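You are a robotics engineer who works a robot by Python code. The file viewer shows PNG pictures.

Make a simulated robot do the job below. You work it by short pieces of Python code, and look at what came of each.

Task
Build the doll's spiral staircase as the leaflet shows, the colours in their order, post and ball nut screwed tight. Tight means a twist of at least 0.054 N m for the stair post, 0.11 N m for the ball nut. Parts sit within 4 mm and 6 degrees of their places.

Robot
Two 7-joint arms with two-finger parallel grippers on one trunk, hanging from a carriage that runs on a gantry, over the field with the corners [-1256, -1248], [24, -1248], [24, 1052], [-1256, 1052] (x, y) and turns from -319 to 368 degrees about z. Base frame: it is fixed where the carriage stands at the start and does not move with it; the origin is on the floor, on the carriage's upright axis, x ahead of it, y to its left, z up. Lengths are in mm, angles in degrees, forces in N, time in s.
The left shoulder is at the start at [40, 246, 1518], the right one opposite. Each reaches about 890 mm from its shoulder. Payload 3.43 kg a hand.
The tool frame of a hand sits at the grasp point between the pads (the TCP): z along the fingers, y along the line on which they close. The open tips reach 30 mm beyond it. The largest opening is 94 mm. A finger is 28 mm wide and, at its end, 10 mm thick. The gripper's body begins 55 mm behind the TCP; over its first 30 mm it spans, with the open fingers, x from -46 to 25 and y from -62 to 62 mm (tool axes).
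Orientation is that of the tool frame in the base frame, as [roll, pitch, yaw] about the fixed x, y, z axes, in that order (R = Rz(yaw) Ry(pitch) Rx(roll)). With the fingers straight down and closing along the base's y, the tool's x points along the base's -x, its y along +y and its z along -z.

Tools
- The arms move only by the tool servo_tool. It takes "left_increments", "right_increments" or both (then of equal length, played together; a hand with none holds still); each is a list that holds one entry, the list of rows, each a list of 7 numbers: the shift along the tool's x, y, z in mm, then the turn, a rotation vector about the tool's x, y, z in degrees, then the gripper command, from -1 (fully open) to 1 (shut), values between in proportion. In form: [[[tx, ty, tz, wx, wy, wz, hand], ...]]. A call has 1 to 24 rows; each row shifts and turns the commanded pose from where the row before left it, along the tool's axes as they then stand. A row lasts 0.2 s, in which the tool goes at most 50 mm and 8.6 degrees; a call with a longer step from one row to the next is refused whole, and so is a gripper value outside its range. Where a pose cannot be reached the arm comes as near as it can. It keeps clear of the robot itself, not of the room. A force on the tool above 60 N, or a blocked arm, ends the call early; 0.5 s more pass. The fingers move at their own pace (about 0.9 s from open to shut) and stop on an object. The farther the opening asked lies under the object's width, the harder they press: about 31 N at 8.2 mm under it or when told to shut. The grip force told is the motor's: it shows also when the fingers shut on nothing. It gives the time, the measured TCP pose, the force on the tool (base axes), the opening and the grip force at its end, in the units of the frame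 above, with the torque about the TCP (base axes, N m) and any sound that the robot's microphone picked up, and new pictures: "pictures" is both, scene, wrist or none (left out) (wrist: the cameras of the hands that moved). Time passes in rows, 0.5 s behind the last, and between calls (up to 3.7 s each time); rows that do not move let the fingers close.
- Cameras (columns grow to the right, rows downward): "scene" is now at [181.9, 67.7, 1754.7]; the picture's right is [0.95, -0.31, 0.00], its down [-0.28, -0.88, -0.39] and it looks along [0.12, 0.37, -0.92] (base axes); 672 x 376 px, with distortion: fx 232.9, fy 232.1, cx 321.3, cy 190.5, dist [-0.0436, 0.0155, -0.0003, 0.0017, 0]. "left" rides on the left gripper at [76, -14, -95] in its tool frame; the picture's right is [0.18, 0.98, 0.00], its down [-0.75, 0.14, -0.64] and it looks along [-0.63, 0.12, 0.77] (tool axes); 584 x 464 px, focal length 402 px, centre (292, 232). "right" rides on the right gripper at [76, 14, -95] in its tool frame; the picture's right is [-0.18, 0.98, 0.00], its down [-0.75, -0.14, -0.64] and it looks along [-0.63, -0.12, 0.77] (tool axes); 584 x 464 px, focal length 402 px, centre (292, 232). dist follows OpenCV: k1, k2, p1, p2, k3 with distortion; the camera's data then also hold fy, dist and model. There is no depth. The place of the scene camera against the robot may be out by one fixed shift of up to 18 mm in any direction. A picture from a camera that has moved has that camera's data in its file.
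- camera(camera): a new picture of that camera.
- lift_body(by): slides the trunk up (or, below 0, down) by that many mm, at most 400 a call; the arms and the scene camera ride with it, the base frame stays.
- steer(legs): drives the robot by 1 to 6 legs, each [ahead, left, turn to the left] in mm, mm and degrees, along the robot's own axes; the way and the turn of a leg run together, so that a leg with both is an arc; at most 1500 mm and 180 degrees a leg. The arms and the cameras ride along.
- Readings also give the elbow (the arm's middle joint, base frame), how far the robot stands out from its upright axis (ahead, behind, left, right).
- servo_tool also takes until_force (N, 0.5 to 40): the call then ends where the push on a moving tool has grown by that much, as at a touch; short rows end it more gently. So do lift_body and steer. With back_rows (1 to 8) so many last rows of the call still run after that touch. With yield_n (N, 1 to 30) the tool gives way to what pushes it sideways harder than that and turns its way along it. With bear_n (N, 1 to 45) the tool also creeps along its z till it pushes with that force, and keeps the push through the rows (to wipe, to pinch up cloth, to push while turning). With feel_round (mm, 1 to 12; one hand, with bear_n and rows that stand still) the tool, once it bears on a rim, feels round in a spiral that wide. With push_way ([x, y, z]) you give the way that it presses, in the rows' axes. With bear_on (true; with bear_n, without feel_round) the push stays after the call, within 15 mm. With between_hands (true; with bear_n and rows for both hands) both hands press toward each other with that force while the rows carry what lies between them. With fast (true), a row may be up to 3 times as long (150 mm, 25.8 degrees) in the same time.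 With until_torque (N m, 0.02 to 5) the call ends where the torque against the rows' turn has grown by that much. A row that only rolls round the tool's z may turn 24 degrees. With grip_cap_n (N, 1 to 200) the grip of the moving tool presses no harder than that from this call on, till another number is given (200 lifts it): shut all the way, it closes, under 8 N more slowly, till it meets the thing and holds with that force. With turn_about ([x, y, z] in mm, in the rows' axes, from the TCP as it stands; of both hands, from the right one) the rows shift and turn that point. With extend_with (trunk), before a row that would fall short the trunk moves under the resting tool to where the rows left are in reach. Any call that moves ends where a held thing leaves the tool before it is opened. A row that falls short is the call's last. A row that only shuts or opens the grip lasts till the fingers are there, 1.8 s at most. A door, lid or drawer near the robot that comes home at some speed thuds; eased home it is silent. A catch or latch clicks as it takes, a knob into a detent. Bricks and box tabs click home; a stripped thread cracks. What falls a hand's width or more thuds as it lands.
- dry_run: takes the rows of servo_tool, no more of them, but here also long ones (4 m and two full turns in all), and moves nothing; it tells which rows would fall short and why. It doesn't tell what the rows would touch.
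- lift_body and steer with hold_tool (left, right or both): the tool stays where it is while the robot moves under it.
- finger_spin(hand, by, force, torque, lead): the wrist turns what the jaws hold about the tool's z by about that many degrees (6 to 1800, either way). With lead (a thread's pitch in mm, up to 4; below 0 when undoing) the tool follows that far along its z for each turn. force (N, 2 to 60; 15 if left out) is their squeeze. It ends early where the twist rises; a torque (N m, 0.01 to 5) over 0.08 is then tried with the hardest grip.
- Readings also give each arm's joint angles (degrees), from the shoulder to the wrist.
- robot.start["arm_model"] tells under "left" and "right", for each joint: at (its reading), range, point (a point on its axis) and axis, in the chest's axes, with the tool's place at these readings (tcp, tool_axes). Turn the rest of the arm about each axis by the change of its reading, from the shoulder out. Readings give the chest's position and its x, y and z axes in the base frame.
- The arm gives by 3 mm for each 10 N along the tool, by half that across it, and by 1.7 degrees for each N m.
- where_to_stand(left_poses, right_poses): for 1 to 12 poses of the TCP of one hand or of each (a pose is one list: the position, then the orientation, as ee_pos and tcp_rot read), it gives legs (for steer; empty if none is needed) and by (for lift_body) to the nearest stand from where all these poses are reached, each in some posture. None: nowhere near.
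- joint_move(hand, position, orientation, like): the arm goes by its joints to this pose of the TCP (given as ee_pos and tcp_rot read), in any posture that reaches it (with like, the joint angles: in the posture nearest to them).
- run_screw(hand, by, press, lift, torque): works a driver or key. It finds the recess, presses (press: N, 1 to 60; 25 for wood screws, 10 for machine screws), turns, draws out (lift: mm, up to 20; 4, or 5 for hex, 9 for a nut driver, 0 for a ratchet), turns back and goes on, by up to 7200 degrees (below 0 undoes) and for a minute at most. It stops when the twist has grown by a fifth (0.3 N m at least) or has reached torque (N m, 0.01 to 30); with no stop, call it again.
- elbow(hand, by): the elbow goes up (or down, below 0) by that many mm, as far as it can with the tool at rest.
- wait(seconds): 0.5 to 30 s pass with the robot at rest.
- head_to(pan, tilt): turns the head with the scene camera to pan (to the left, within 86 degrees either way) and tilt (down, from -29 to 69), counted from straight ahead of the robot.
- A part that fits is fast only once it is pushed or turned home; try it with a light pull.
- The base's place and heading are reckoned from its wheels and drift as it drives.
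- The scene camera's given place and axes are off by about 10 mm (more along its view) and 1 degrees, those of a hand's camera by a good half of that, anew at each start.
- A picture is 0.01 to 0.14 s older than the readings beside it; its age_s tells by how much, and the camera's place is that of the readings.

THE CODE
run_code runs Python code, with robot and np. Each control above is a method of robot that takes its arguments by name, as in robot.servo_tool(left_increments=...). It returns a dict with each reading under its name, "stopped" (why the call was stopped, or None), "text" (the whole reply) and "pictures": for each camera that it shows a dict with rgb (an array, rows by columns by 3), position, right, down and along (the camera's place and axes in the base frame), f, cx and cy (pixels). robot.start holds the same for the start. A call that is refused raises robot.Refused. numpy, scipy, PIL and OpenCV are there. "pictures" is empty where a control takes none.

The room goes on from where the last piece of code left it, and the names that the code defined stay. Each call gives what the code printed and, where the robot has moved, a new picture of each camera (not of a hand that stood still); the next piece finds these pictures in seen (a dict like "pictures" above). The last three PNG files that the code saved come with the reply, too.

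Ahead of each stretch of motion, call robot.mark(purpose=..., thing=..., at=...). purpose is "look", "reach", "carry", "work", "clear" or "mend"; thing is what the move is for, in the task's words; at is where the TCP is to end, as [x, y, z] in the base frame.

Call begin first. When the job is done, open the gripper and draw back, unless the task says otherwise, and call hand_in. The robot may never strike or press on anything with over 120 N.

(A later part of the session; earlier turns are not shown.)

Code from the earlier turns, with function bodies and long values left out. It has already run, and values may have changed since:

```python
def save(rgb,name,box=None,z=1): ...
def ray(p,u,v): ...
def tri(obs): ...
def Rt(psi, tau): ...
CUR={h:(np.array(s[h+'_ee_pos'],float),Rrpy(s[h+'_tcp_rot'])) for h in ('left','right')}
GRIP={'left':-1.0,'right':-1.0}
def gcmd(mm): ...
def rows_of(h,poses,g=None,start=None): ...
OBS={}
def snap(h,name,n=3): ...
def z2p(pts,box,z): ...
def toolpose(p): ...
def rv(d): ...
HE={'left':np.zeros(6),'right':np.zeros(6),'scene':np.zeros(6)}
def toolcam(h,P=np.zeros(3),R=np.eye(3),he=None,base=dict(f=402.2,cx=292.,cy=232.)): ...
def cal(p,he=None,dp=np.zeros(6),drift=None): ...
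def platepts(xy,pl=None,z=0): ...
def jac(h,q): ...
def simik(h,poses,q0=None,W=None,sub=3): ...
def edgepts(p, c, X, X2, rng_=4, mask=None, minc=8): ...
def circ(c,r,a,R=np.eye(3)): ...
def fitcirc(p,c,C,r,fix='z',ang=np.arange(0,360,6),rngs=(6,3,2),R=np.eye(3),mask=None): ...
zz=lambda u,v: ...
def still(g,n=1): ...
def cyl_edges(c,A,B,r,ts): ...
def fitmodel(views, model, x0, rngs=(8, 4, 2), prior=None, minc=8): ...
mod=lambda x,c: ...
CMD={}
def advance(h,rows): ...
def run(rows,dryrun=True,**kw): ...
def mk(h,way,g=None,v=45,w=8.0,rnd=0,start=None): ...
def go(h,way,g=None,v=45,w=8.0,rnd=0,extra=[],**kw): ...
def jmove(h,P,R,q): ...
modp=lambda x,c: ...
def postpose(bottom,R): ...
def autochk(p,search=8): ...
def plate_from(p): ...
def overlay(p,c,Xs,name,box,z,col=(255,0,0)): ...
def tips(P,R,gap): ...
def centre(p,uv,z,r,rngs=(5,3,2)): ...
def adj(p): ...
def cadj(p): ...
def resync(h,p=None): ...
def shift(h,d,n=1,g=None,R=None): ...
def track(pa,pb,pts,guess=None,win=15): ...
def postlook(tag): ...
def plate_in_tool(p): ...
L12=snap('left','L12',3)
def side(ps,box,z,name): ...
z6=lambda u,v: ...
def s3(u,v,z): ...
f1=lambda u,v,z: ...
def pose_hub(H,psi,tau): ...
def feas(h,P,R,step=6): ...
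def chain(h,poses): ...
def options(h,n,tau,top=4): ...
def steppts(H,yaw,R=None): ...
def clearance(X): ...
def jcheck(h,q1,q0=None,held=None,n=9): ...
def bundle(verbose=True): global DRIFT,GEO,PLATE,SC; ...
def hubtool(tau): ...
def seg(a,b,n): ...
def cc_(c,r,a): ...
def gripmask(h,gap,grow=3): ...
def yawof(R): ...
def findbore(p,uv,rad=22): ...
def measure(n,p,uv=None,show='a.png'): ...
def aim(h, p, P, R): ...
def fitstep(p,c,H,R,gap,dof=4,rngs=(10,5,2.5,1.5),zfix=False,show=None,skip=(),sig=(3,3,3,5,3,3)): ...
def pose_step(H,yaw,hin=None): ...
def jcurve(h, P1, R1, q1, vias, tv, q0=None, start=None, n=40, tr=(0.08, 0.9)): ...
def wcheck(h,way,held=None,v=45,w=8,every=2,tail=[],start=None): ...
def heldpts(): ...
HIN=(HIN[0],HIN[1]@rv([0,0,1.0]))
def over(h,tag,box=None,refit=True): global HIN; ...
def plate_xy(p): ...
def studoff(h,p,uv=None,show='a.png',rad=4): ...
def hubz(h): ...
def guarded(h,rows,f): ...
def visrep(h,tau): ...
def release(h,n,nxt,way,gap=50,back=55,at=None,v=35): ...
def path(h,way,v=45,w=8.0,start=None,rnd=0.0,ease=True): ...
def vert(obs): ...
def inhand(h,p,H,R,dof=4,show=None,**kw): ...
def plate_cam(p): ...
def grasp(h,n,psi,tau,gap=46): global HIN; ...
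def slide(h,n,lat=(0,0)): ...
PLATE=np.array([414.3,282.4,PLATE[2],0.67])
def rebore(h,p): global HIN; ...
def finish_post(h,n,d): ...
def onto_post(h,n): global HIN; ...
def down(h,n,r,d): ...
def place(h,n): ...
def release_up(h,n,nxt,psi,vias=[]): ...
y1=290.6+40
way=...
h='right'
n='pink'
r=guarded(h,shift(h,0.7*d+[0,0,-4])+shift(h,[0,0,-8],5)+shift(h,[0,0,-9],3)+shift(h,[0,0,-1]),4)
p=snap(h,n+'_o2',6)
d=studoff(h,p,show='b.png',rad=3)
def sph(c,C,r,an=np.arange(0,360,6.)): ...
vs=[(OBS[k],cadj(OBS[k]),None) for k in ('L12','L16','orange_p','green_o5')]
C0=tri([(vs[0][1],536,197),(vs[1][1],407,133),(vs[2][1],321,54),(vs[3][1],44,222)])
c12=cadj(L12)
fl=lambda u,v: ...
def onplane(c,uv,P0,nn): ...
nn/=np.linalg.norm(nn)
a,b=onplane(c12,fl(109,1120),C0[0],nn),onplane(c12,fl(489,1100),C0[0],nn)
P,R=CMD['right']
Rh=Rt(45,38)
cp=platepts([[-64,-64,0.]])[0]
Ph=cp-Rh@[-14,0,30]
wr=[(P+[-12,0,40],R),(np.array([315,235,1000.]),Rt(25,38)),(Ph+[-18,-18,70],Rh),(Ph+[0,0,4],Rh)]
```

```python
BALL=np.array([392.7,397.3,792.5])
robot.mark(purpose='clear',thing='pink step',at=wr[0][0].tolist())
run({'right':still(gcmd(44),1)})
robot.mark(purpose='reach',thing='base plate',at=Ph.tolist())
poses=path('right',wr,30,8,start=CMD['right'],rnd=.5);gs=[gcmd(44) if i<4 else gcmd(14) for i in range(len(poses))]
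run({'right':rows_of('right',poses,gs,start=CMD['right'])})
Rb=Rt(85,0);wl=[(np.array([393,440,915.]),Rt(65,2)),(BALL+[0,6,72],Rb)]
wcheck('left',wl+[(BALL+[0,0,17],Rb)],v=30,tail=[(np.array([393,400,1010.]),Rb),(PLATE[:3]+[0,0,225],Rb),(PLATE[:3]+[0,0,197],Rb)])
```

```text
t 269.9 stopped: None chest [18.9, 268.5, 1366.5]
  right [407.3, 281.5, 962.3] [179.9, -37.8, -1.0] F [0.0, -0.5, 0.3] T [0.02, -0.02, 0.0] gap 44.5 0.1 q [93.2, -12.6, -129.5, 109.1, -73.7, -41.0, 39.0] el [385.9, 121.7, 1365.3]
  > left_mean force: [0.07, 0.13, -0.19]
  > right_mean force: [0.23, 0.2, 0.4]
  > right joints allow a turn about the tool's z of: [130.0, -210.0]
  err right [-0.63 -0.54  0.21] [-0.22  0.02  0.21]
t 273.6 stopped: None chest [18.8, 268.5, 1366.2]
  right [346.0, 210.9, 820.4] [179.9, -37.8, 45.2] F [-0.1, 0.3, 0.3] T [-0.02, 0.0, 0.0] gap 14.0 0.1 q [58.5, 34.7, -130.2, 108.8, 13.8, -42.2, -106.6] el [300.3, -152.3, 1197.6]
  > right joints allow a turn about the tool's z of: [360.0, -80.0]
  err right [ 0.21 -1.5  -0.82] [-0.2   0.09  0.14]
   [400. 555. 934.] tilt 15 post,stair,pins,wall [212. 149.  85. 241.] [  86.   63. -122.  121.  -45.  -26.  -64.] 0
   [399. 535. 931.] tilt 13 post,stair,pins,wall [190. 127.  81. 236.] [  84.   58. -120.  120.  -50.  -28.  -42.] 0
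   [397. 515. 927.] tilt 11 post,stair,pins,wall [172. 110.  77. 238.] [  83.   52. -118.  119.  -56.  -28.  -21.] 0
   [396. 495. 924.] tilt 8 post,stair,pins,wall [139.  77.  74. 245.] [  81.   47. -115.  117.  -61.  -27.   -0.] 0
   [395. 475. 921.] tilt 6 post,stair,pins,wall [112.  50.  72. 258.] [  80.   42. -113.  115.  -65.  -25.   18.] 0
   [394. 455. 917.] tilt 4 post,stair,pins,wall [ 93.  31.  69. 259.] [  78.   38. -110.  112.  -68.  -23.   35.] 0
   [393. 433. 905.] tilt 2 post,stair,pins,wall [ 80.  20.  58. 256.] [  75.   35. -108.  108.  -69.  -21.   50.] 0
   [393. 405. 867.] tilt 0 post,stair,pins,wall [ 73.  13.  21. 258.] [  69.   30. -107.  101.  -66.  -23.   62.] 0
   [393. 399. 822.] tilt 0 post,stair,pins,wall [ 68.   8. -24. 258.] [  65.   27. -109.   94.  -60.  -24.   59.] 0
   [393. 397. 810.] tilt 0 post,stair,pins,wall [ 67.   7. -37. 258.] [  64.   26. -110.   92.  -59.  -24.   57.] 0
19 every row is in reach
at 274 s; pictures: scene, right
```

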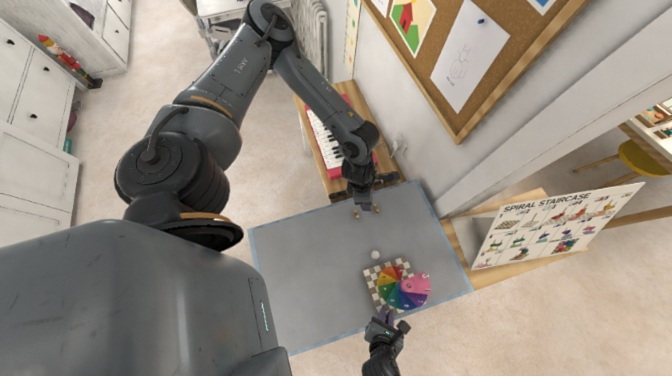

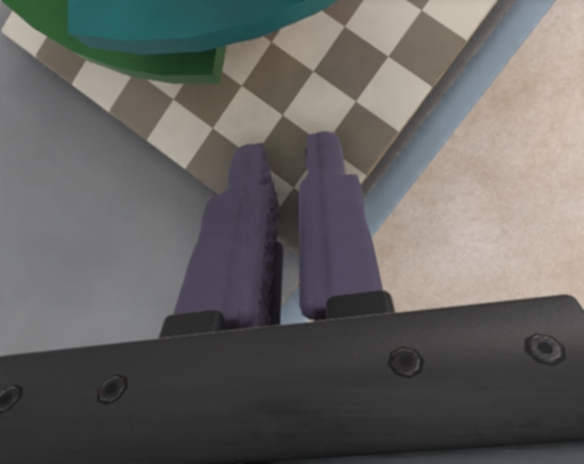

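```python
print(CUR['left'], CMD['left'], GRIP)
robot.mark(purpose='reach',thing='ball nut',at=(BALL+np.array([0,0,17])).tolist())
r=go('left',wl,gcmd(44),v=30,rnd=.5)
pb1=snap('left','ball1.png',3)
import inspect
```

```text
(array([401. , 561.4, 933.4]), array([[ 0.88, -0.42,  0.23],
       [-0.41, -0.91, -0.11],
       [ 0.26,  0.  , -0.97]])) (array([400., 560., 935.]), array([[ 0.88, -0.42,  0.23],
       [-0.41, -0.91, -0.11],
       [ 0.26, -0.  , -0.97]])) {'left': -0.02127659574468077, 'right': 0.7021276595744681}
t 277.4 stopped: None chest [18.9, 268.5, 1366.8]
  left [395.1, 404.5, 862.8] [-179.8, 0.4, 85.1] F [0.1, 0.7, 0.4] T [0.0, 0.01, 0.0] gap 43.9 0.0 q [68.0, 30.4, -106.1, 99.9, -65.6, -22.8, 61.9] el [337.1, 664.1, 1243.7]
  > left joints allow a turn about the tool's z of: [250.0, -120.0]
  err left [ 2.4  1.2 -1.7] [-0.38  0.23  0.1 ]
at 277 s; pictures: scene, left
```

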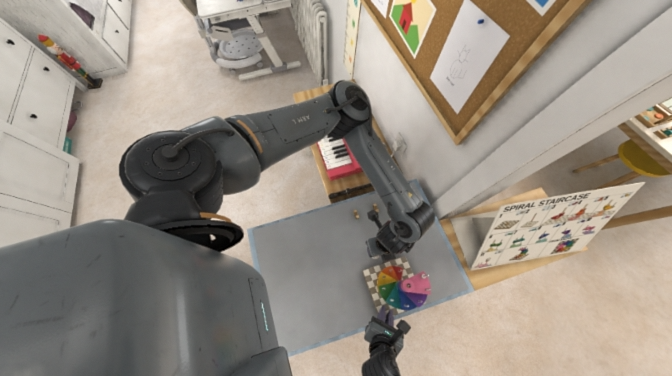

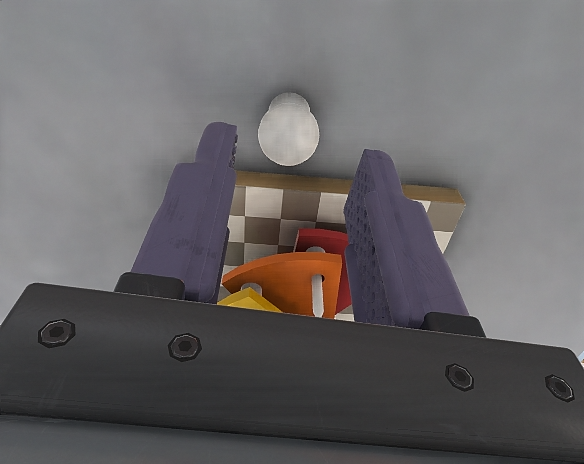

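```python
c=cal(pb1)
def ballmod(x,c):
    return sph(c,np.array([x[0],x[1],BALL[2]]),x[2])
x,n,m=fitmodel([(pb1,c,gripmask('left',44))],ballmod,[BALL[0],BALL[1],13.9]);print(x,n,m)
X=np.r_[ballmod(x,c)[0],circ([x[0],x[1],768.7],10.4,np.arange(0,360,10))]
overlay(pb1,c,X,'b1.png',(230,70,350,190),8)
save(pb1['rgb'],'b1raw.png',(230,70,350,190),8)
save(seen['scene']['rgb'],'sc.png',(330,180,470,330),6)
print(toolpose(pb1),CUR['left'])
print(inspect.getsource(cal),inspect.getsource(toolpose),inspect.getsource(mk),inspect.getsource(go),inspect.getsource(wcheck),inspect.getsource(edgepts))
```

```text
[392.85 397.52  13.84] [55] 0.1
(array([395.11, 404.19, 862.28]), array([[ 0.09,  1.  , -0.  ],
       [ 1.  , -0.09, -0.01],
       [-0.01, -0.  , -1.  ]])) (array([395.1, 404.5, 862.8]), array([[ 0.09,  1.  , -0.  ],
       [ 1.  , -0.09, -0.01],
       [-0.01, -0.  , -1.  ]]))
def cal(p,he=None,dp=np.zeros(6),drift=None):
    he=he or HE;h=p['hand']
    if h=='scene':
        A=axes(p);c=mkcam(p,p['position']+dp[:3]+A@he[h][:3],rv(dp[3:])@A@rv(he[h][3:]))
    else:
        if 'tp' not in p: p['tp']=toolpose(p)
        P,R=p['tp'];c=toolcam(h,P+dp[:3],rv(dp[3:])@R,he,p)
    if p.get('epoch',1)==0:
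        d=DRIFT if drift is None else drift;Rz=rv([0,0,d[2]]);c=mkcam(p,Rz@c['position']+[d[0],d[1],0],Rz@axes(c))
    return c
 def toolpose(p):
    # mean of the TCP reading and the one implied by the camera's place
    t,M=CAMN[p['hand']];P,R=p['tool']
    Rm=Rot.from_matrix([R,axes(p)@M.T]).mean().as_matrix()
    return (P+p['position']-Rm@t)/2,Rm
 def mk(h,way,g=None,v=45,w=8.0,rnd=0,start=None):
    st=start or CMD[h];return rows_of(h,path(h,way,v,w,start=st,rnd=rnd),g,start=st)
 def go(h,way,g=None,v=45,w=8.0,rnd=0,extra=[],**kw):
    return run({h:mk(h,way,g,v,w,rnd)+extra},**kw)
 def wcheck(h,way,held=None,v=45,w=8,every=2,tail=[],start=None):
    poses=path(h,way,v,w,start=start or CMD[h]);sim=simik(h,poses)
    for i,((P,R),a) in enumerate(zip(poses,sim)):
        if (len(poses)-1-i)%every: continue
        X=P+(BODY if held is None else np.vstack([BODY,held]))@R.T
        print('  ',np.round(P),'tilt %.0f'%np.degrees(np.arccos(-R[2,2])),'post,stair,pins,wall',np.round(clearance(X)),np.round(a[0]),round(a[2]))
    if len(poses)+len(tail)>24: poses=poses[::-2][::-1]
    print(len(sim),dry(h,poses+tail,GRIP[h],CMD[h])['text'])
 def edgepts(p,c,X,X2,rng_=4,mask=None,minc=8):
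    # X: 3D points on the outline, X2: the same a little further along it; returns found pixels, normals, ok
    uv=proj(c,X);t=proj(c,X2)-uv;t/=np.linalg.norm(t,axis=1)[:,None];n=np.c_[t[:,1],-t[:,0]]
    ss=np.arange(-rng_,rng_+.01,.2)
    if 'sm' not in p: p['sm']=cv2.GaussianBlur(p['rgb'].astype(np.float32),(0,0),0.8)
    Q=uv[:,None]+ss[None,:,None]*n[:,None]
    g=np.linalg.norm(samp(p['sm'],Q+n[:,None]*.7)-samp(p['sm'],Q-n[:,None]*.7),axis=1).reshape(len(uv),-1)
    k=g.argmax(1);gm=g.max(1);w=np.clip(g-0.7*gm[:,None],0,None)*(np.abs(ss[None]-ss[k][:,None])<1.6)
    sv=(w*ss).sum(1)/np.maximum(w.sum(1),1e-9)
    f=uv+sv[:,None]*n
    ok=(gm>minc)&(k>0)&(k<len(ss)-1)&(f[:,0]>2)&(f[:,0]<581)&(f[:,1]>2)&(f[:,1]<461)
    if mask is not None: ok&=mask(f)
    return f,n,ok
at 277 s; pictures: b1.png, b1raw.png, sc.png
```

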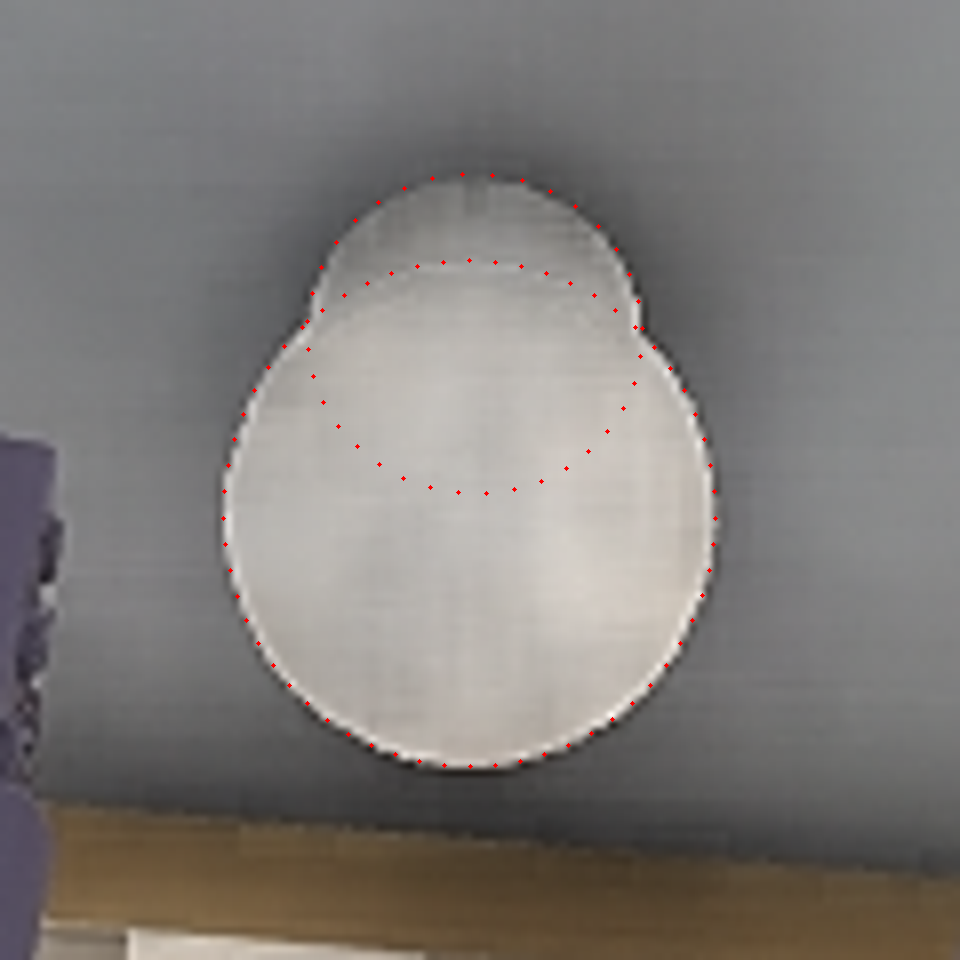

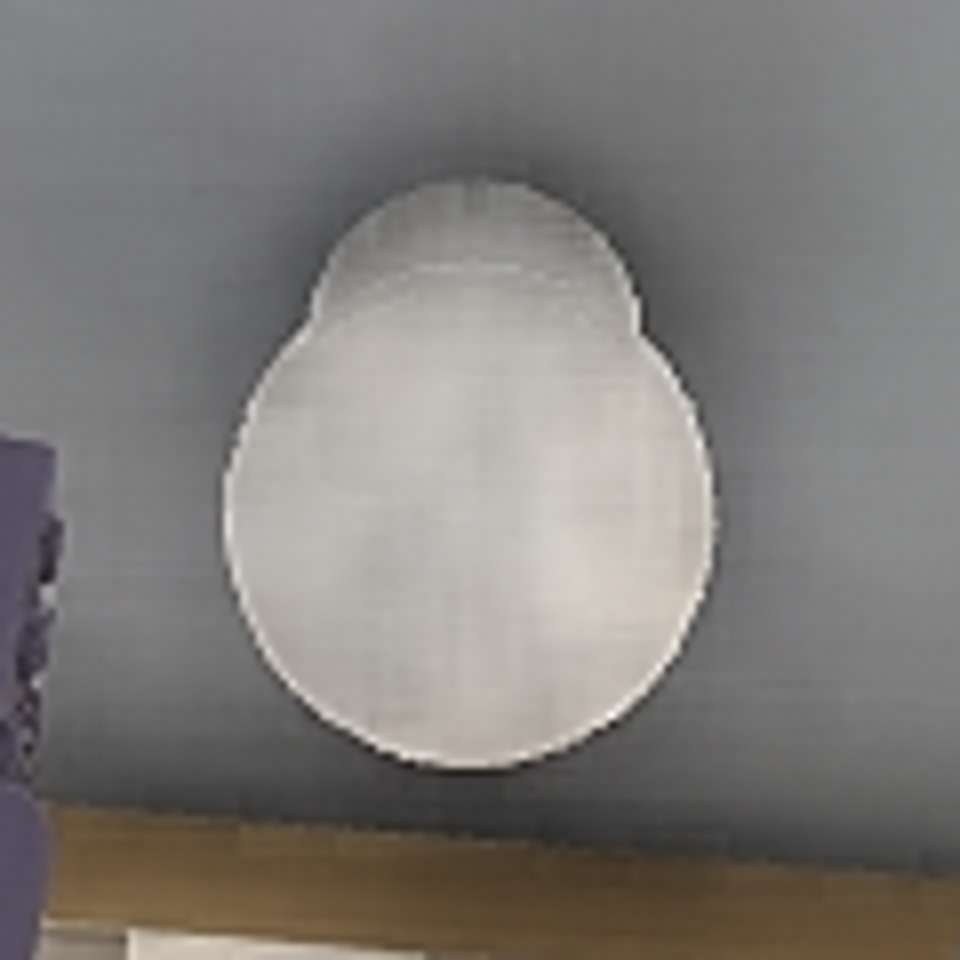

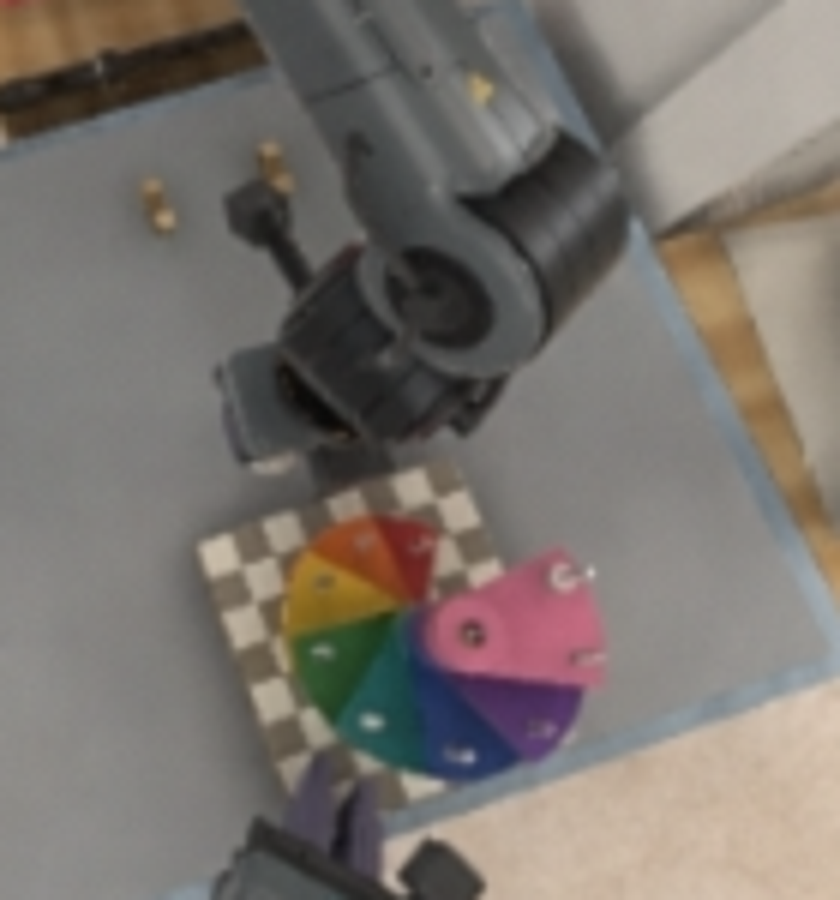

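```python
BALL=np.array([392.85,397.5,792.5])
G=BALL+[0,0,17]
r=go('left',[(G+[-1.5,-0.6,22],Rb),(G+[-1.5,-0.6,1.0],Rb)],gcmd(40),v=14,rnd=.3)
pb2=snap('left','ball2.png',3);c=cal(pb2)
def ballmod3(x,c): return sph(c,np.array(x[:3]),13.84)
x,n,m=fitmodel([(pb2,c,gripmask('left',40))],ballmod,[BALL[0],BALL[1],13.9]);print(x,n,m)
x3,n,m=fitmodel([(pb2,c,gripmask('left',40))],ballmod3,BALL);print(x3,n,m)
P,R=toolpose(pb2);print(P,R.T@(np.r_[x[:2],BALL[2]]-P),R.T@(x3-P))
X=np.r_[ballmod(x,c)[0],circ([x[0],x[1],768.7],10.2,np.arange(0,360,10))]
overlay(pb2,c,X,'b1.png',(210,100,390,260),5)
```

```text
t 279.0 stopped: None chest [18.5, 268.2, 1366.8]
  left [391.7, 397.2, 810.2] [-179.8, 0.4, 85.1] F [0.2, 0.4, -0.4] T [0.02, 0.01, -0.03] gap 39.6 0.0 q [63.4, 26.6, -109.0, 91.5, -58.8, -24.0, 56.6] el [336.1, 639.2, 1217.1]
  > left joints allow a turn about the tool's z of: [250.0, -130.0]
  err left [ 0.35  0.3  -0.3 ] [-0.38  0.23  0.1 ]
[392.   397.48  13.87] [53] 0.2
[391.97 397.65 792.76] [53] 0.2
[391.75 396.99 810.07] [ 0.62  0.28 17.57] [ 0.79  0.24 17.31]
at 279 s; pictures: scene, left, b1.png
```

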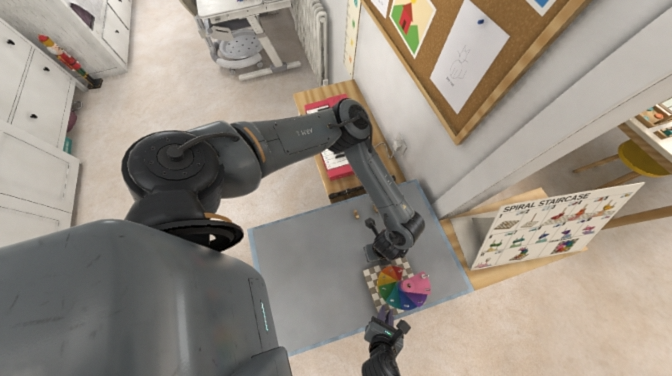

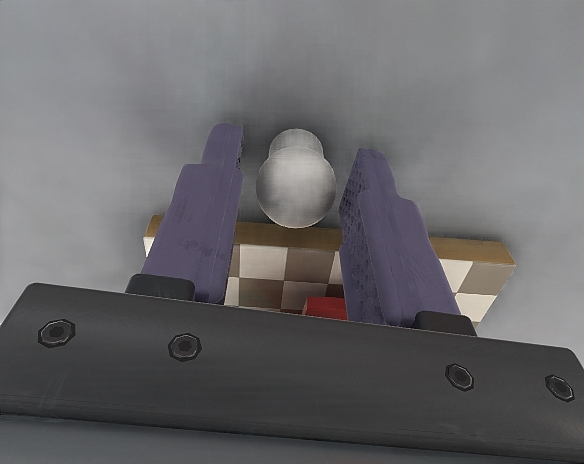

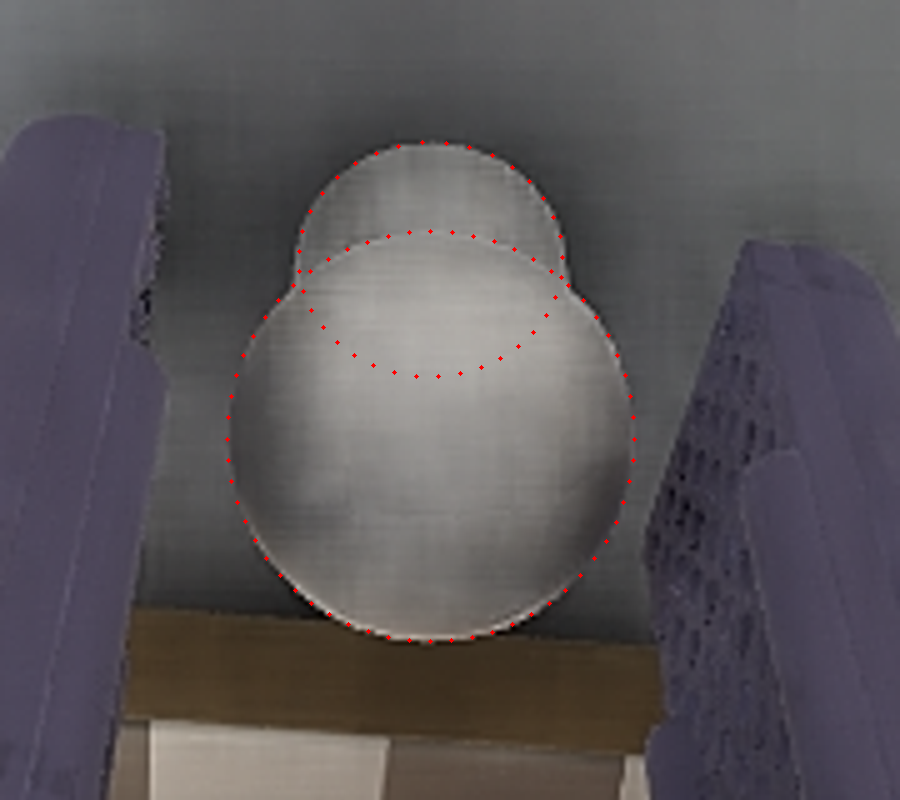

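```python
r=run({'left':[[0.6,0.2,0,0,0,0,gcmd(33)]]+still(1,1)})
pb3=snap('left','ball3.png',3)
def nutfit(p,show=None,gap=27):
    c=toolcam('left',np.zeros(3),np.eye(3),HE,p)
    an=np.arange(-80,81,5.)
    def mod(x,c):
        a,b=sph(c,np.array(x[:3]),13.85,np.arange(0,360,4.))
        Rn=rv([x[3],x[4],0]);C=x[:3]+Rn@[0,0,23.9]
        return np.r_[a,circ(C,10.2,an,Rn)],np.r_[b,circ(C,10.2,an+1,Rn)]
    x,n,m=fitmodel([(p,c,gripmask('left',gap,2))],mod,[0,0,17.3,0,0],(6,3,1.5),minc=5)
    Rn=rv([x[3],x[4],0]);C=x[:3]+Rn@[0,0,23.9]
    print('nut in tool',x,n,m,'bottom',C)
    if show: overlay(p,c,mod(x,c)[0],show,(210,100,390,260),5)
    return x,C,Rn
nutfit(pb2,gap=40);nutfit(pb3,'b1.png')
```

```text
t 280.2 stopped: None chest [18.5, 268.2, 1366.8]
  left [392.8, 399.4, 809.6] [-179.8, 0.4, 85.1] F [-0.8, 0.2, -0.6] T [0.04, -0.01, 0.02] gap 25.8 31.1 q [63.4, 26.8, -109.0, 91.5, -58.7, -23.9, 56.5] el [334.8, 641.8, 1217.9]
  > left joints allow a turn about the tool's z of: [250.0, -130.0]
  err left [ 1.2   1.92 -0.9 ] [-0.38  0.23  0.1 ]
nut in tool [ 0.77  0.23 17.33 -0.42  0.01] [118] 0.21 bottom [ 0.77  0.4  41.23]
nut in tool [ 0.19 -0.26 16.44 -0.14 -0.11] [80] 0.11 bottom [ 0.15 -0.2  40.34]
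at 280 s; pictures: scene, left, b1.png
```

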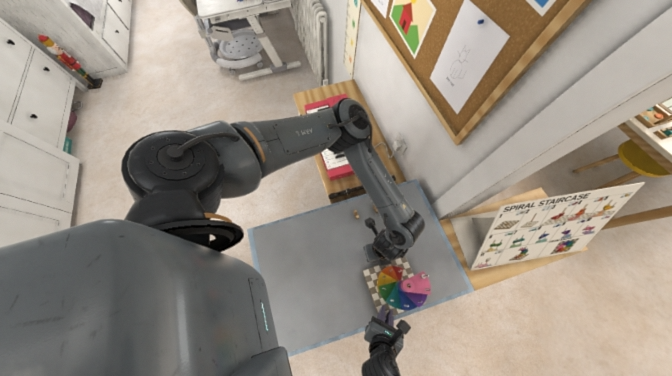

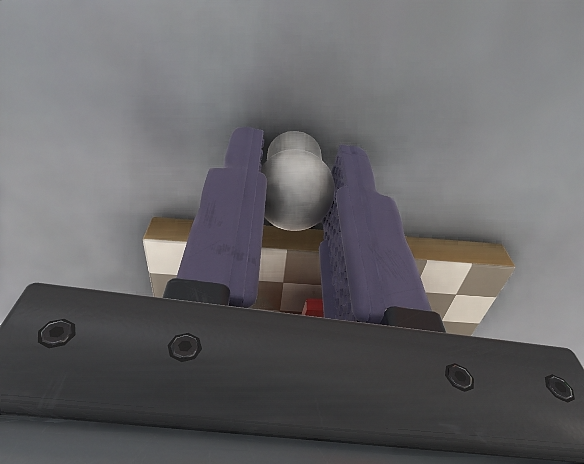

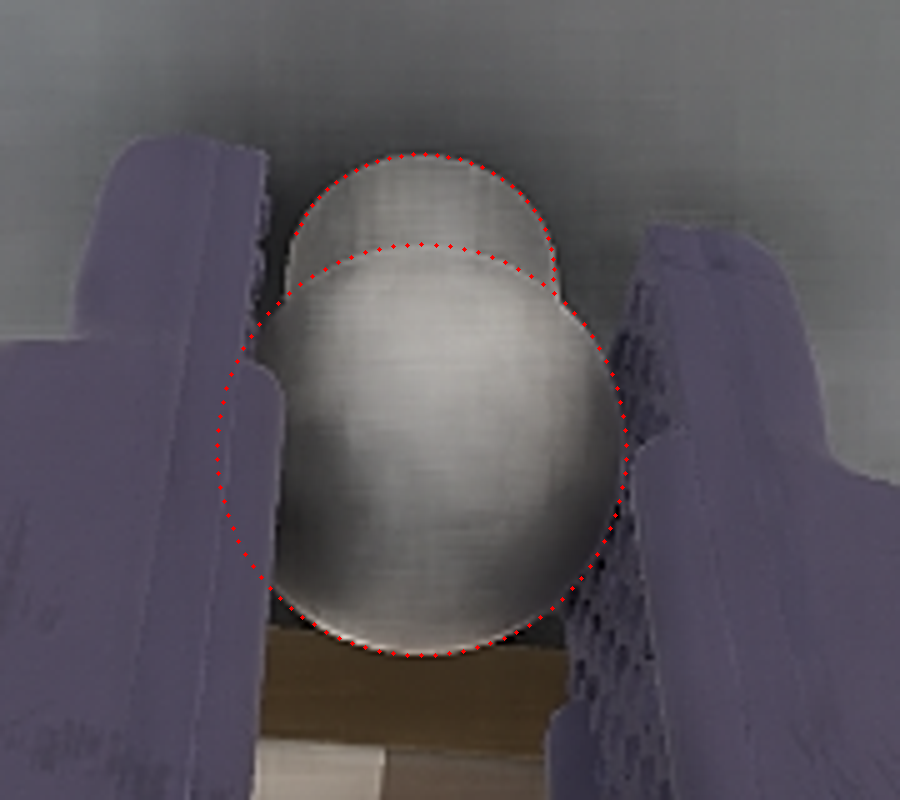

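```python
T=np.array([PLATE[0]-1.0,PLATE[1]-0.8,1020.])
P0=CMD['left'][0]
way=[(P0+[0,4,60],Rb),(np.r_[P0[0]+2,P0[1]-2,975],Rb),(np.r_[T[0]-6,T[1]+40,1030],Rb),(T,Rb)]
held=np.array([[10*np.cos(a),10*np.sin(a),41] for a in np.arange(0,6.28,.5)])
wcheck('left',way,held,v=35,every=1)
```

```text
[392. 399. 828.] tilt 0 post,stair,pins,wall [ 68.   8. -30. 259.] [  65.   28. -108.   95.  -61.  -24.   59.] 0
   [392. 401. 863.] tilt 0 post,stair,pins,wall [ 70.  10.   5. 259.] [  68.   30. -107.  100.  -66.  -23.   63.] 0
   [392. 400. 897.] tilt 0 post,stair,pins,wall [ 69.   9.  39. 259.] [  71.   31. -105.  105.  -70.  -22.   67.] 0
   [393. 398. 932.] tilt 0 post,stair,pins,wall [ 77.  17.  74. 258.] [  74.   31. -103.  109.  -74.  -19.   71.] 0
   [393. 396. 967.] tilt 0 post,stair,pins,wall [ 91.  31. 109. 258.] [  78.   32. -101.  113.  -78.  -16.   75.] 0
   [398. 374. 991.] tilt 0 post,stair,pins,wall [ 72.  11. 133. 322.] [ 80.  28. -99. 113. -81. -13.  78.] 0
   [ 403.  347. 1011.] tilt 0 post,stair,pins,wall [ 53.   0. 153. 317.] [ 83.  24. -98. 111. -82. -10.  81.] 0
   [ 408.  318. 1029.] tilt 0 post,stair,pins,wall [ 43.  16. 171. 312.] [ 85.  19. -97. 108. -83.  -7.  84.] 0
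   [ 411.  297. 1024.] tilt 0 post,stair,pins,wall [ 32.  10. 166. 309.] [ 85.  15. -98. 105. -83.  -7.  84.] 0
   [ 413.  286. 1021.] tilt 0 post,stair,pins,wall [ 29.   8. 163. 999.] [ 84.  13. -98. 103. -82.  -7.  84.] 0
   [ 413.  282. 1020.] tilt 0 post,stair,pins,wall [ 28.   7. 162. 999.] [ 84.  13. -98. 102. -82.  -7.  84.] 0
11 every row is in reach
at 280 s; pictures: scene
```

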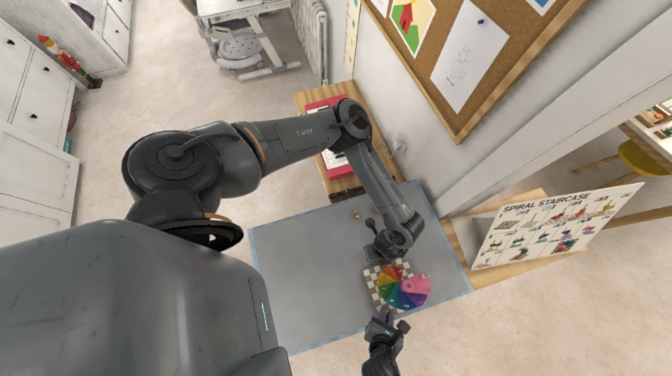

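```python
robot.mark(purpose='carry',thing='ball nut',at=[414.3,282.5,986.])
way=[(P0+[0,4,60],Rb),(np.r_[P0[0]+2,P0[1]-4,990],Rb),(np.r_[T[0]-6,T[1]+40,1032],Rb),(T,Rb)]
r=go('left',way,1,v=32,rnd=.5)
pb4=snap('left','ball4.png',3)
xn,Cn,Rn=nutfit(pb4,'b1.png')
c=cal(pb4)
Hp,Rp=fitstep(pb4,c,np.array(PLATE[:3])+[0,0,156],rv([0,0,330.8]),26,show='b2.png')
print(Hp)
```

```text
t 283.0 stopped: None chest [19.2, 267.6, 1369.1]
  left [415.9, 282.4, 1020.6] [-179.8, 0.3, 85.1] F [0.2, -0.8, 0.0] T [-0.01, 0.01, 0.0] gap 25.8 30.6 q [95.1, 10.4, -111.1, 104.0, -68.9, 0.4, 87.3] el [393.0, 548.4, 1388.9]
  > left joints allow a turn about the tool's z of: [280.0, -90.0]
  err left [2.6 0.8 0.6] [-0.28  0.23  0.1 ]
nut in tool [-0.3  -0.09 17.35 -0.14 -0.03] [79] 0.12 bottom [-0.32 -0.04 41.25]
   fit n [31 24  5  0  6  7  4] med 0.25 x [ 1.07 -0.86 -1.61  2.69  0.    0.  ]
[414.82 281.13 939.35]
at 283 s; pictures: scene, left, b1.png, b2.png
```

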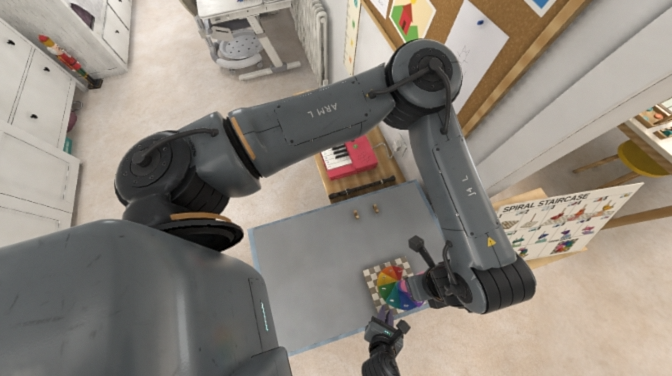

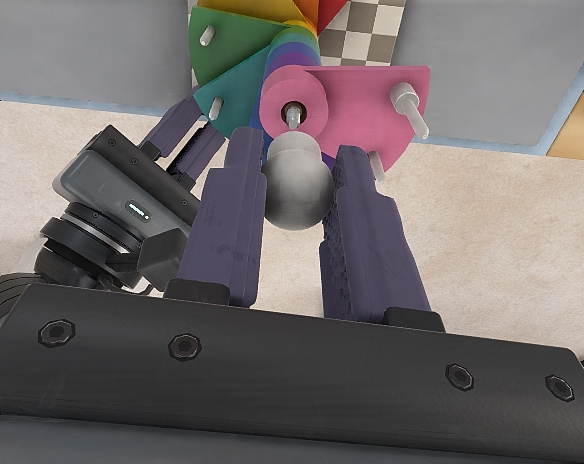

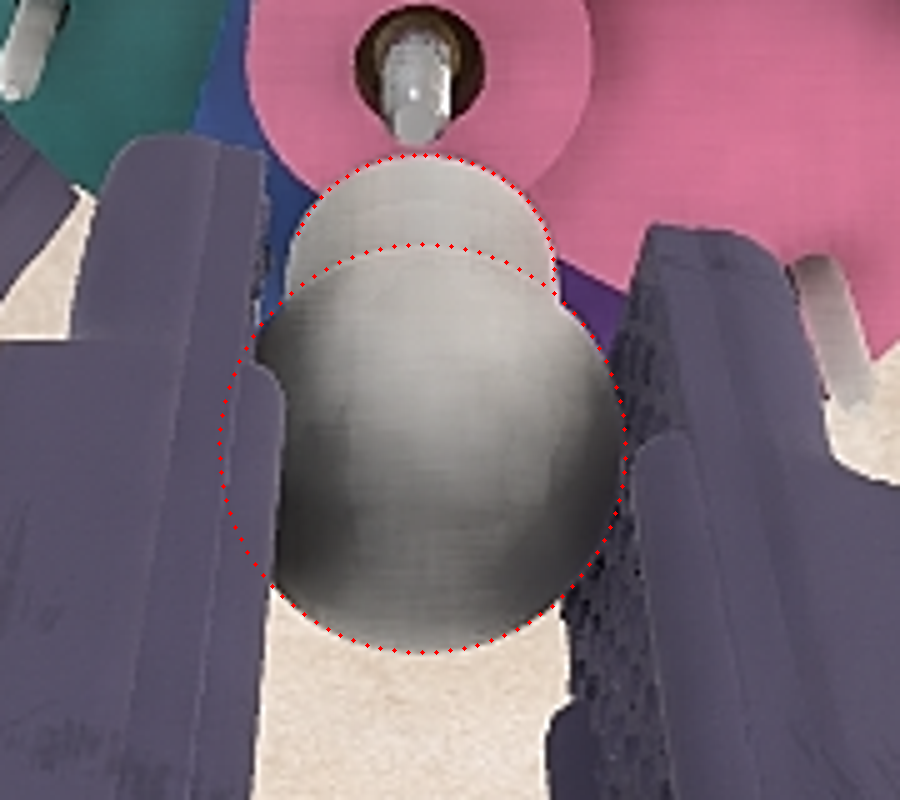

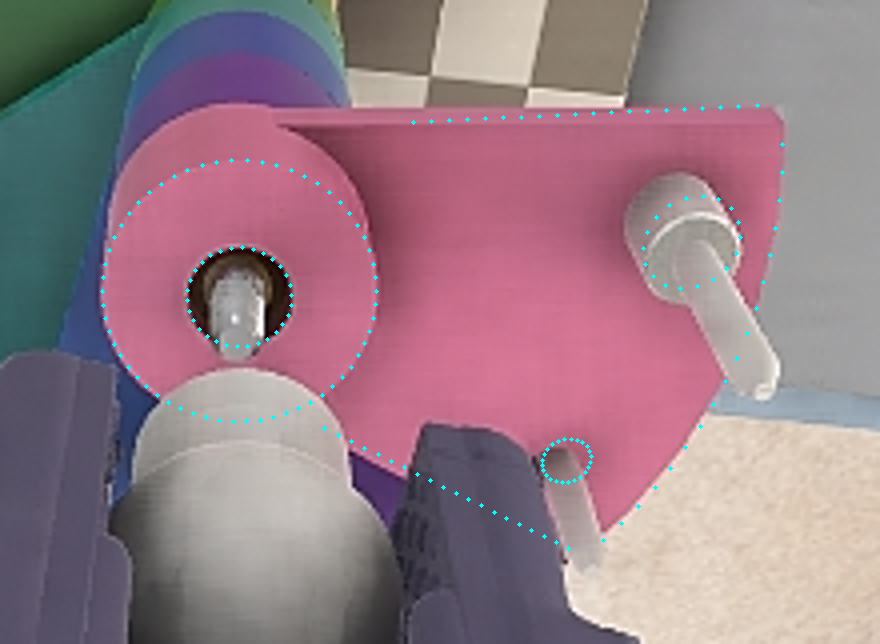

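```python
Hp,Rp=fitstep(pb4,c,np.array([414.8,282.1,940.96]),rv([0,0,330.8]),26,rngs=(2.5,1.5,1.2),show='b2.png');print(Hp)
Hp2,Rp2=fitstep(pb4,c,np.array([414.8,282.1,940.96]),rv([0,0,330.8]),26,rngs=(2.5,1.5,1.2),zfix=True);print(Hp2)
print(fitcirc(pb4,c,Hp2,6.2,'z',np.r_[np.arange(-50,220,6)],(2,1.5)))
try: print(plate_xy(pb4))
except Exception as e: print('plate',e)
S=np.r_[Hp2[:2],950.5]
X=np.r_[circ(S,2.1,np.arange(0,360,20)),circ(S-[0,0,1.2],3,np.arange(0,360,20)),circ(S-[0,0,15.2],3,np.arange(0,360,20)),circ(Hp2,6.2,np.arange(0,360,10))]
overlay(pb4,c,X,'b1.png',(272,94,316,138),20)
save(pb4['rgb'],'b3.png',(272,94,316,138),20)
P,R=toolpose(pb4);print(P,P+R@Cn)
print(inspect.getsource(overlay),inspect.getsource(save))
```

```text
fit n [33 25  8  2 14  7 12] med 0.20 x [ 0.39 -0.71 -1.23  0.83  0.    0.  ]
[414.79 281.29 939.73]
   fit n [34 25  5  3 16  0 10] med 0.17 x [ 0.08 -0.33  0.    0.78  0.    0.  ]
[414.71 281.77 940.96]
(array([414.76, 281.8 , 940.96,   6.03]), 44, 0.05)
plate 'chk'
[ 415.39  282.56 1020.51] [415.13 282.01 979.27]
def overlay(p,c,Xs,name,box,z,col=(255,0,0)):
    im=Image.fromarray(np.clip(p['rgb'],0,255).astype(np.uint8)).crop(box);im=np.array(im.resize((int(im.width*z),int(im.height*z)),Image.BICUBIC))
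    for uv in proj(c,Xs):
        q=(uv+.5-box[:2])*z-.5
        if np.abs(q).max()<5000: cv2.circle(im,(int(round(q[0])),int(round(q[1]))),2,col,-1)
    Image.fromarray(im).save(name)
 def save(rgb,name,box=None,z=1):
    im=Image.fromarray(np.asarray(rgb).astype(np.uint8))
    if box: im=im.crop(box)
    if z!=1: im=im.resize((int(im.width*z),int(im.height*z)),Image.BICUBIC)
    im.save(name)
at 283 s; pictures: b2.png, b1.png, b3.png
```

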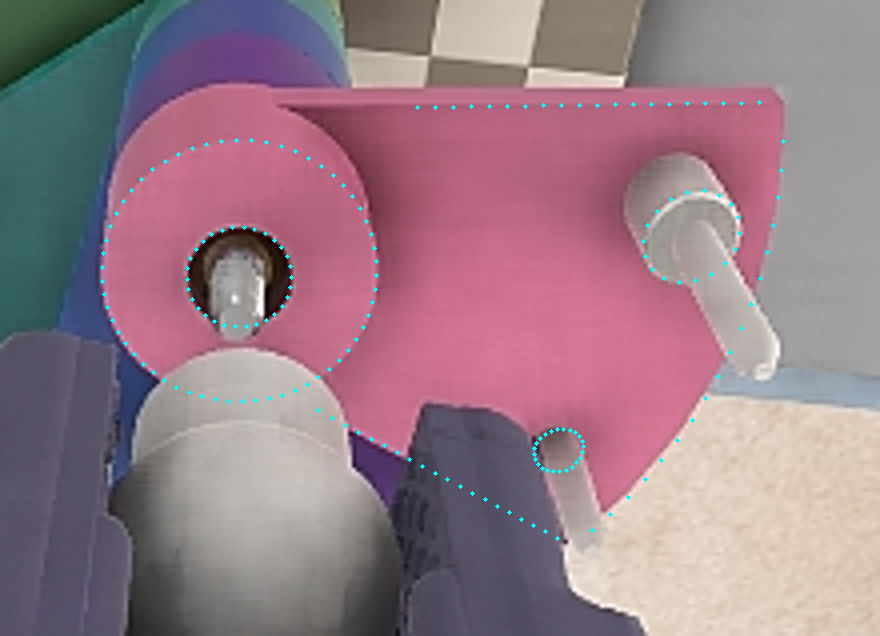

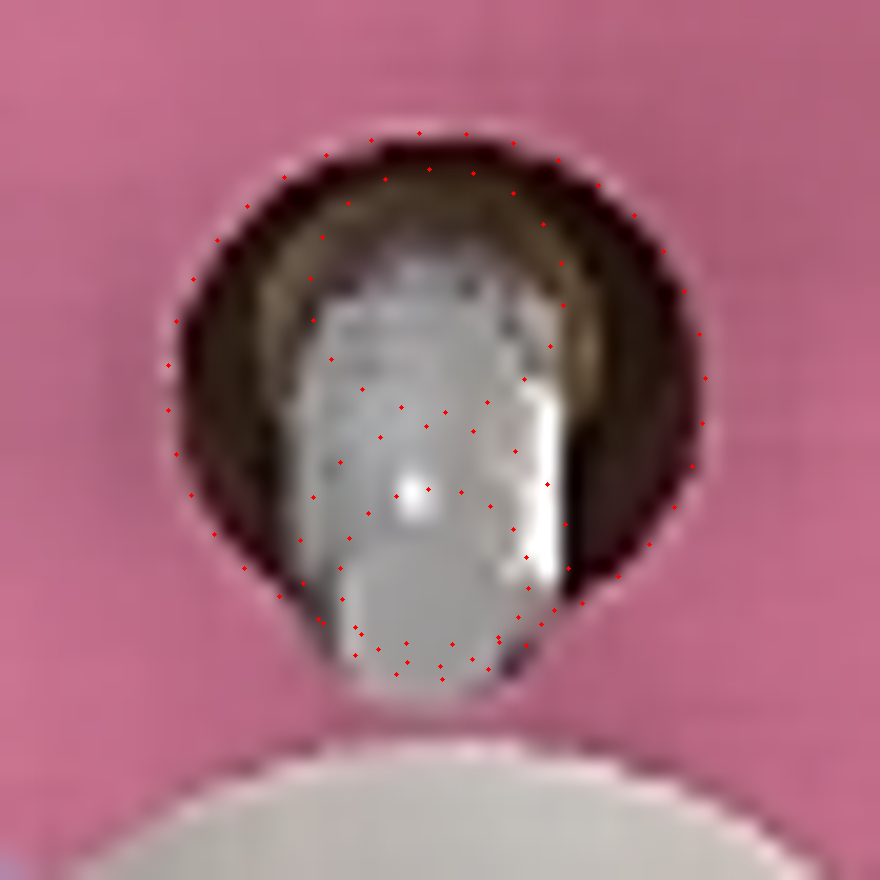

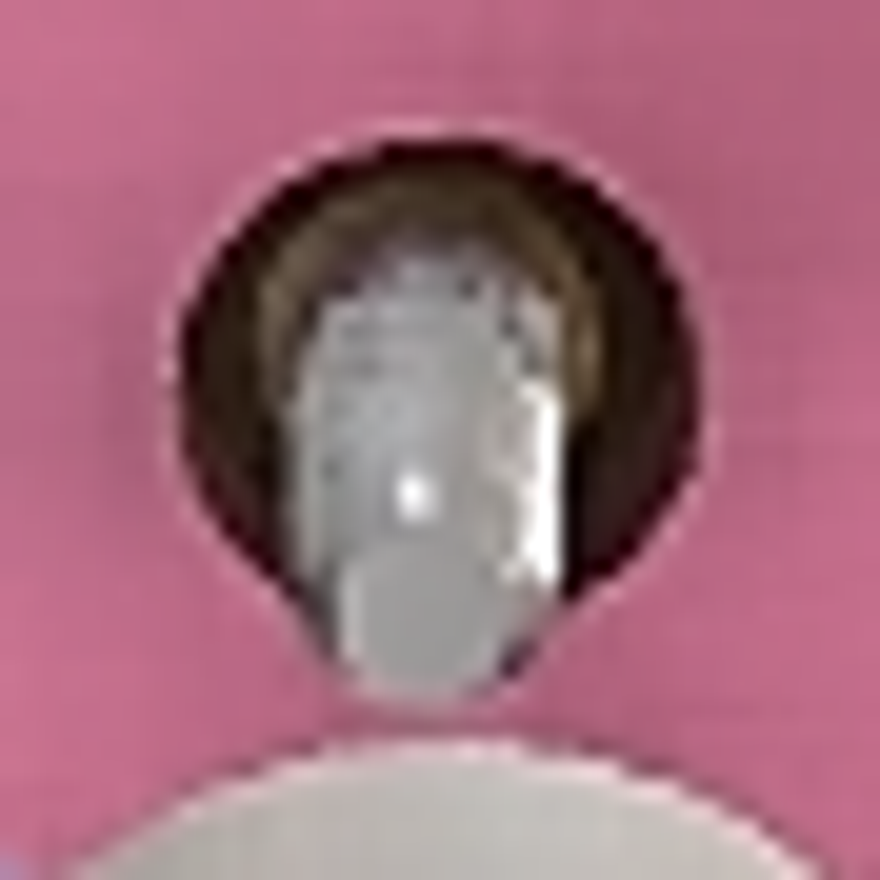

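```python
robot.mark(purpose='work',thing='base plate',at=Ph.tolist() if hasattr(Ph,'tolist') else list(Ph))
print(CMD['right'][0],CUR['right'][0])
pw=(CMD['right'][1].T@np.array([0,0,-1.])).tolist()
r=run({'right':shift('right',[0,0,-2])+still(GRIP['right'],4)},bear_n=15,push_way=pw,bear_on=True)
print(r['text'][:600])
pb5=snap('left','ball5.png',3);c=cal(pb5)
xn,Cn,Rn=nutfit(pb5)
Hp,Rp=fitstep(pb5,c,np.array([414.8,281.6,940.96]),rv([0,0,331.5]),26,rngs=(2.5,1.5,1.2),show='b2.png');print(Hp)
Hp2,Rp2=fitstep(pb5,c,np.array([414.8,281.8,940.96]),rv([0,0,331.5]),26,rngs=(2.5,1.5,1.2),zfix=True);print(Hp2)
P,R=toolpose(pb5);print(P,P+R@Cn)
```

```text
[345.79 212.4  821.22] [346.  211.2 820.4]
t 284.1 stopped: None chest [19.5, 267.3, 1369.1]
  right [346.8, 210.8, 816.5] [179.9, -38.1, 45.0] F [-2.2, -1.7, 13.3] T [0.04, 0.0, -0.01] gap 13.7 0.0 q [57.8, 34.2, -130.4, 107.6, 14.9, -41.5, -106.9] el [299.3, -146.3, 1192.9]
  > left_mean force: [0.04, -0.11, -0.16]
  > right_mean force: [-2.72, -2.93, 17.29]
  > right_still pressing with: 15
  > right joints allow a turn about the tool's z of: [360.0, -80.0]
  err right [ 1.01 -1.6  -2.72] [ 0.02 -0.13 -0.06]
time: 284.1
left_ee_pos: [416.2, 282.1, 1020.2]
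left_tcp_rot: [-179.8, 0.4, 85.1]
left_wrist_force: [-0.3, -0.3, -0.7]
left_mean force: [0.04, -0.11, -0.16]
left_ft_torque: [0.0, -0.01, 0.0]
left_finger_gap: 25.8
left_grip_force: 31.1
left_joint angles: [95.1, 10.4, -111.1, 104.0, -68.9, 0.3, 87.3]
left_elbow: [393.0, 548.4, 1388.9]
right_ee_pos: [346.8, 210.8, 816.5]
right_tcp_rot: [179.9, -38.1, 45.0]
right_wrist_force: [-2.2, -1.7, 13.3]
right_mean force: [-2.72, -2.93, 17.29]
right_still pressing with: 15
right_ft_torque: [0.04, 0.0, -0.01]
right_finger_gap: 13.7
right_grip_force: 0.0
righ
nut in tool [-0.31 -0.08 17.35 -0.12 -0.02] [80] 0.1 bottom [-0.31 -0.02 41.25]
   fit n [35 25  6  3 20  2 10] med 0.20 x [-0.42 -0.18 -0.36  0.08  0.    0.  ]
[414.35 281.64 940.6 ]
   fit n [35 25  6  3 20  1  9] med 0.17 x [-0.4  -0.24  0.    0.06  0.    0.  ]
[414.33 281.78 940.96]
[ 415.65  282.21 1020.15] [415.41 281.61 978.9 ]
at 284 s; pictures: scene, b2.png
```

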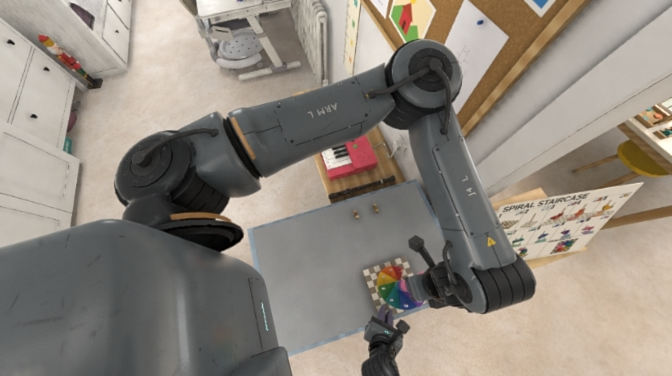

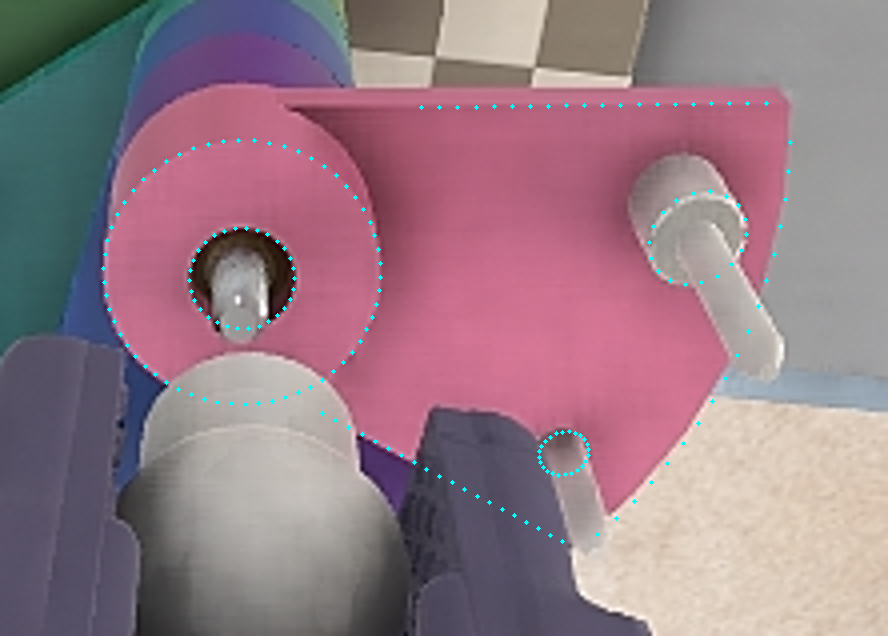

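```python
robot.mark(purpose='carry',thing='ball nut',at=[414.4,281.8,986.])
r=run({'left':shift('left',[-1.1,-0.6,-24.5],4)})
def nutalign(name):
    p=snap('left',name,3);c=cal(p)
    xn,Cn,Rn=nutfit(p)
    P,R=toolpose(p)
    x,n,m=fitcirc(p,c,np.array([414.4,281.8,940.96]),16,'zr',np.r_[np.arange(-40,30,5),np.arange(150,215,5)],(5,3,1.5),mask=gripmask('left',26));print(x,n,m)
    H1,_=fitstep(p,c,x[:3],rv([0,0,331.5]),26,rngs=(2.5,1.5,1.2),show='b2.png',skip=(1,))
    H2,_=fitstep(p,c,x[:3],rv([0,0,331.5]),26,rngs=(2.5,1.5,1.2),zfix=True,skip=(1,))
    print('hub',H1,H2,'tcp',P,'nut bottom',P+R@Cn)
    return p
pb6=nutalign('ball6.png')
```

```text
t 285.2 stopped: None chest [19.4, 267.2, 1369.2]
  left [414.8, 282.6, 996.7] [-179.8, 0.4, 85.0] F [-0.6, -0.9, -0.4] T [-0.01, 0.01, -0.03] gap 25.8 31.1 q [92.5, 9.8, -112.6, 102.4, -67.4, -2.0, 86.3] el [397.4, 546.8, 1370.5]
  > right_still pressing with: 15
  > left joints allow a turn about the tool's z of: [270.0, -90.0]
  err left [2.6 1.6 1.2] [-0.38  0.23 -0.  ]
nut in tool [-0.3  -0.13 17.33 -0.14  0.1 ] [80] 0.1 bottom [-0.26 -0.07 41.23]
[413.49 282.46 940.96  16.  ] 8 0.14
   fit n [29  0  8  0 17  9  7] med 0.30 x [ 1.28 -1.03 -3.31 -0.02  0.    0.  ]
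   fit n [15  0  9  0 19  1  9] med 0.24 x [-0.06 -0.1   0.   -0.3   0.    0.  ]
hub [414.12 280.94 937.65] [413.39 282.4  940.96] tcp [413.39 281.66 995.8 ] nut bottom [413.14 281.13 954.57]
at 285 s; pictures: scene, left, b2.png
```

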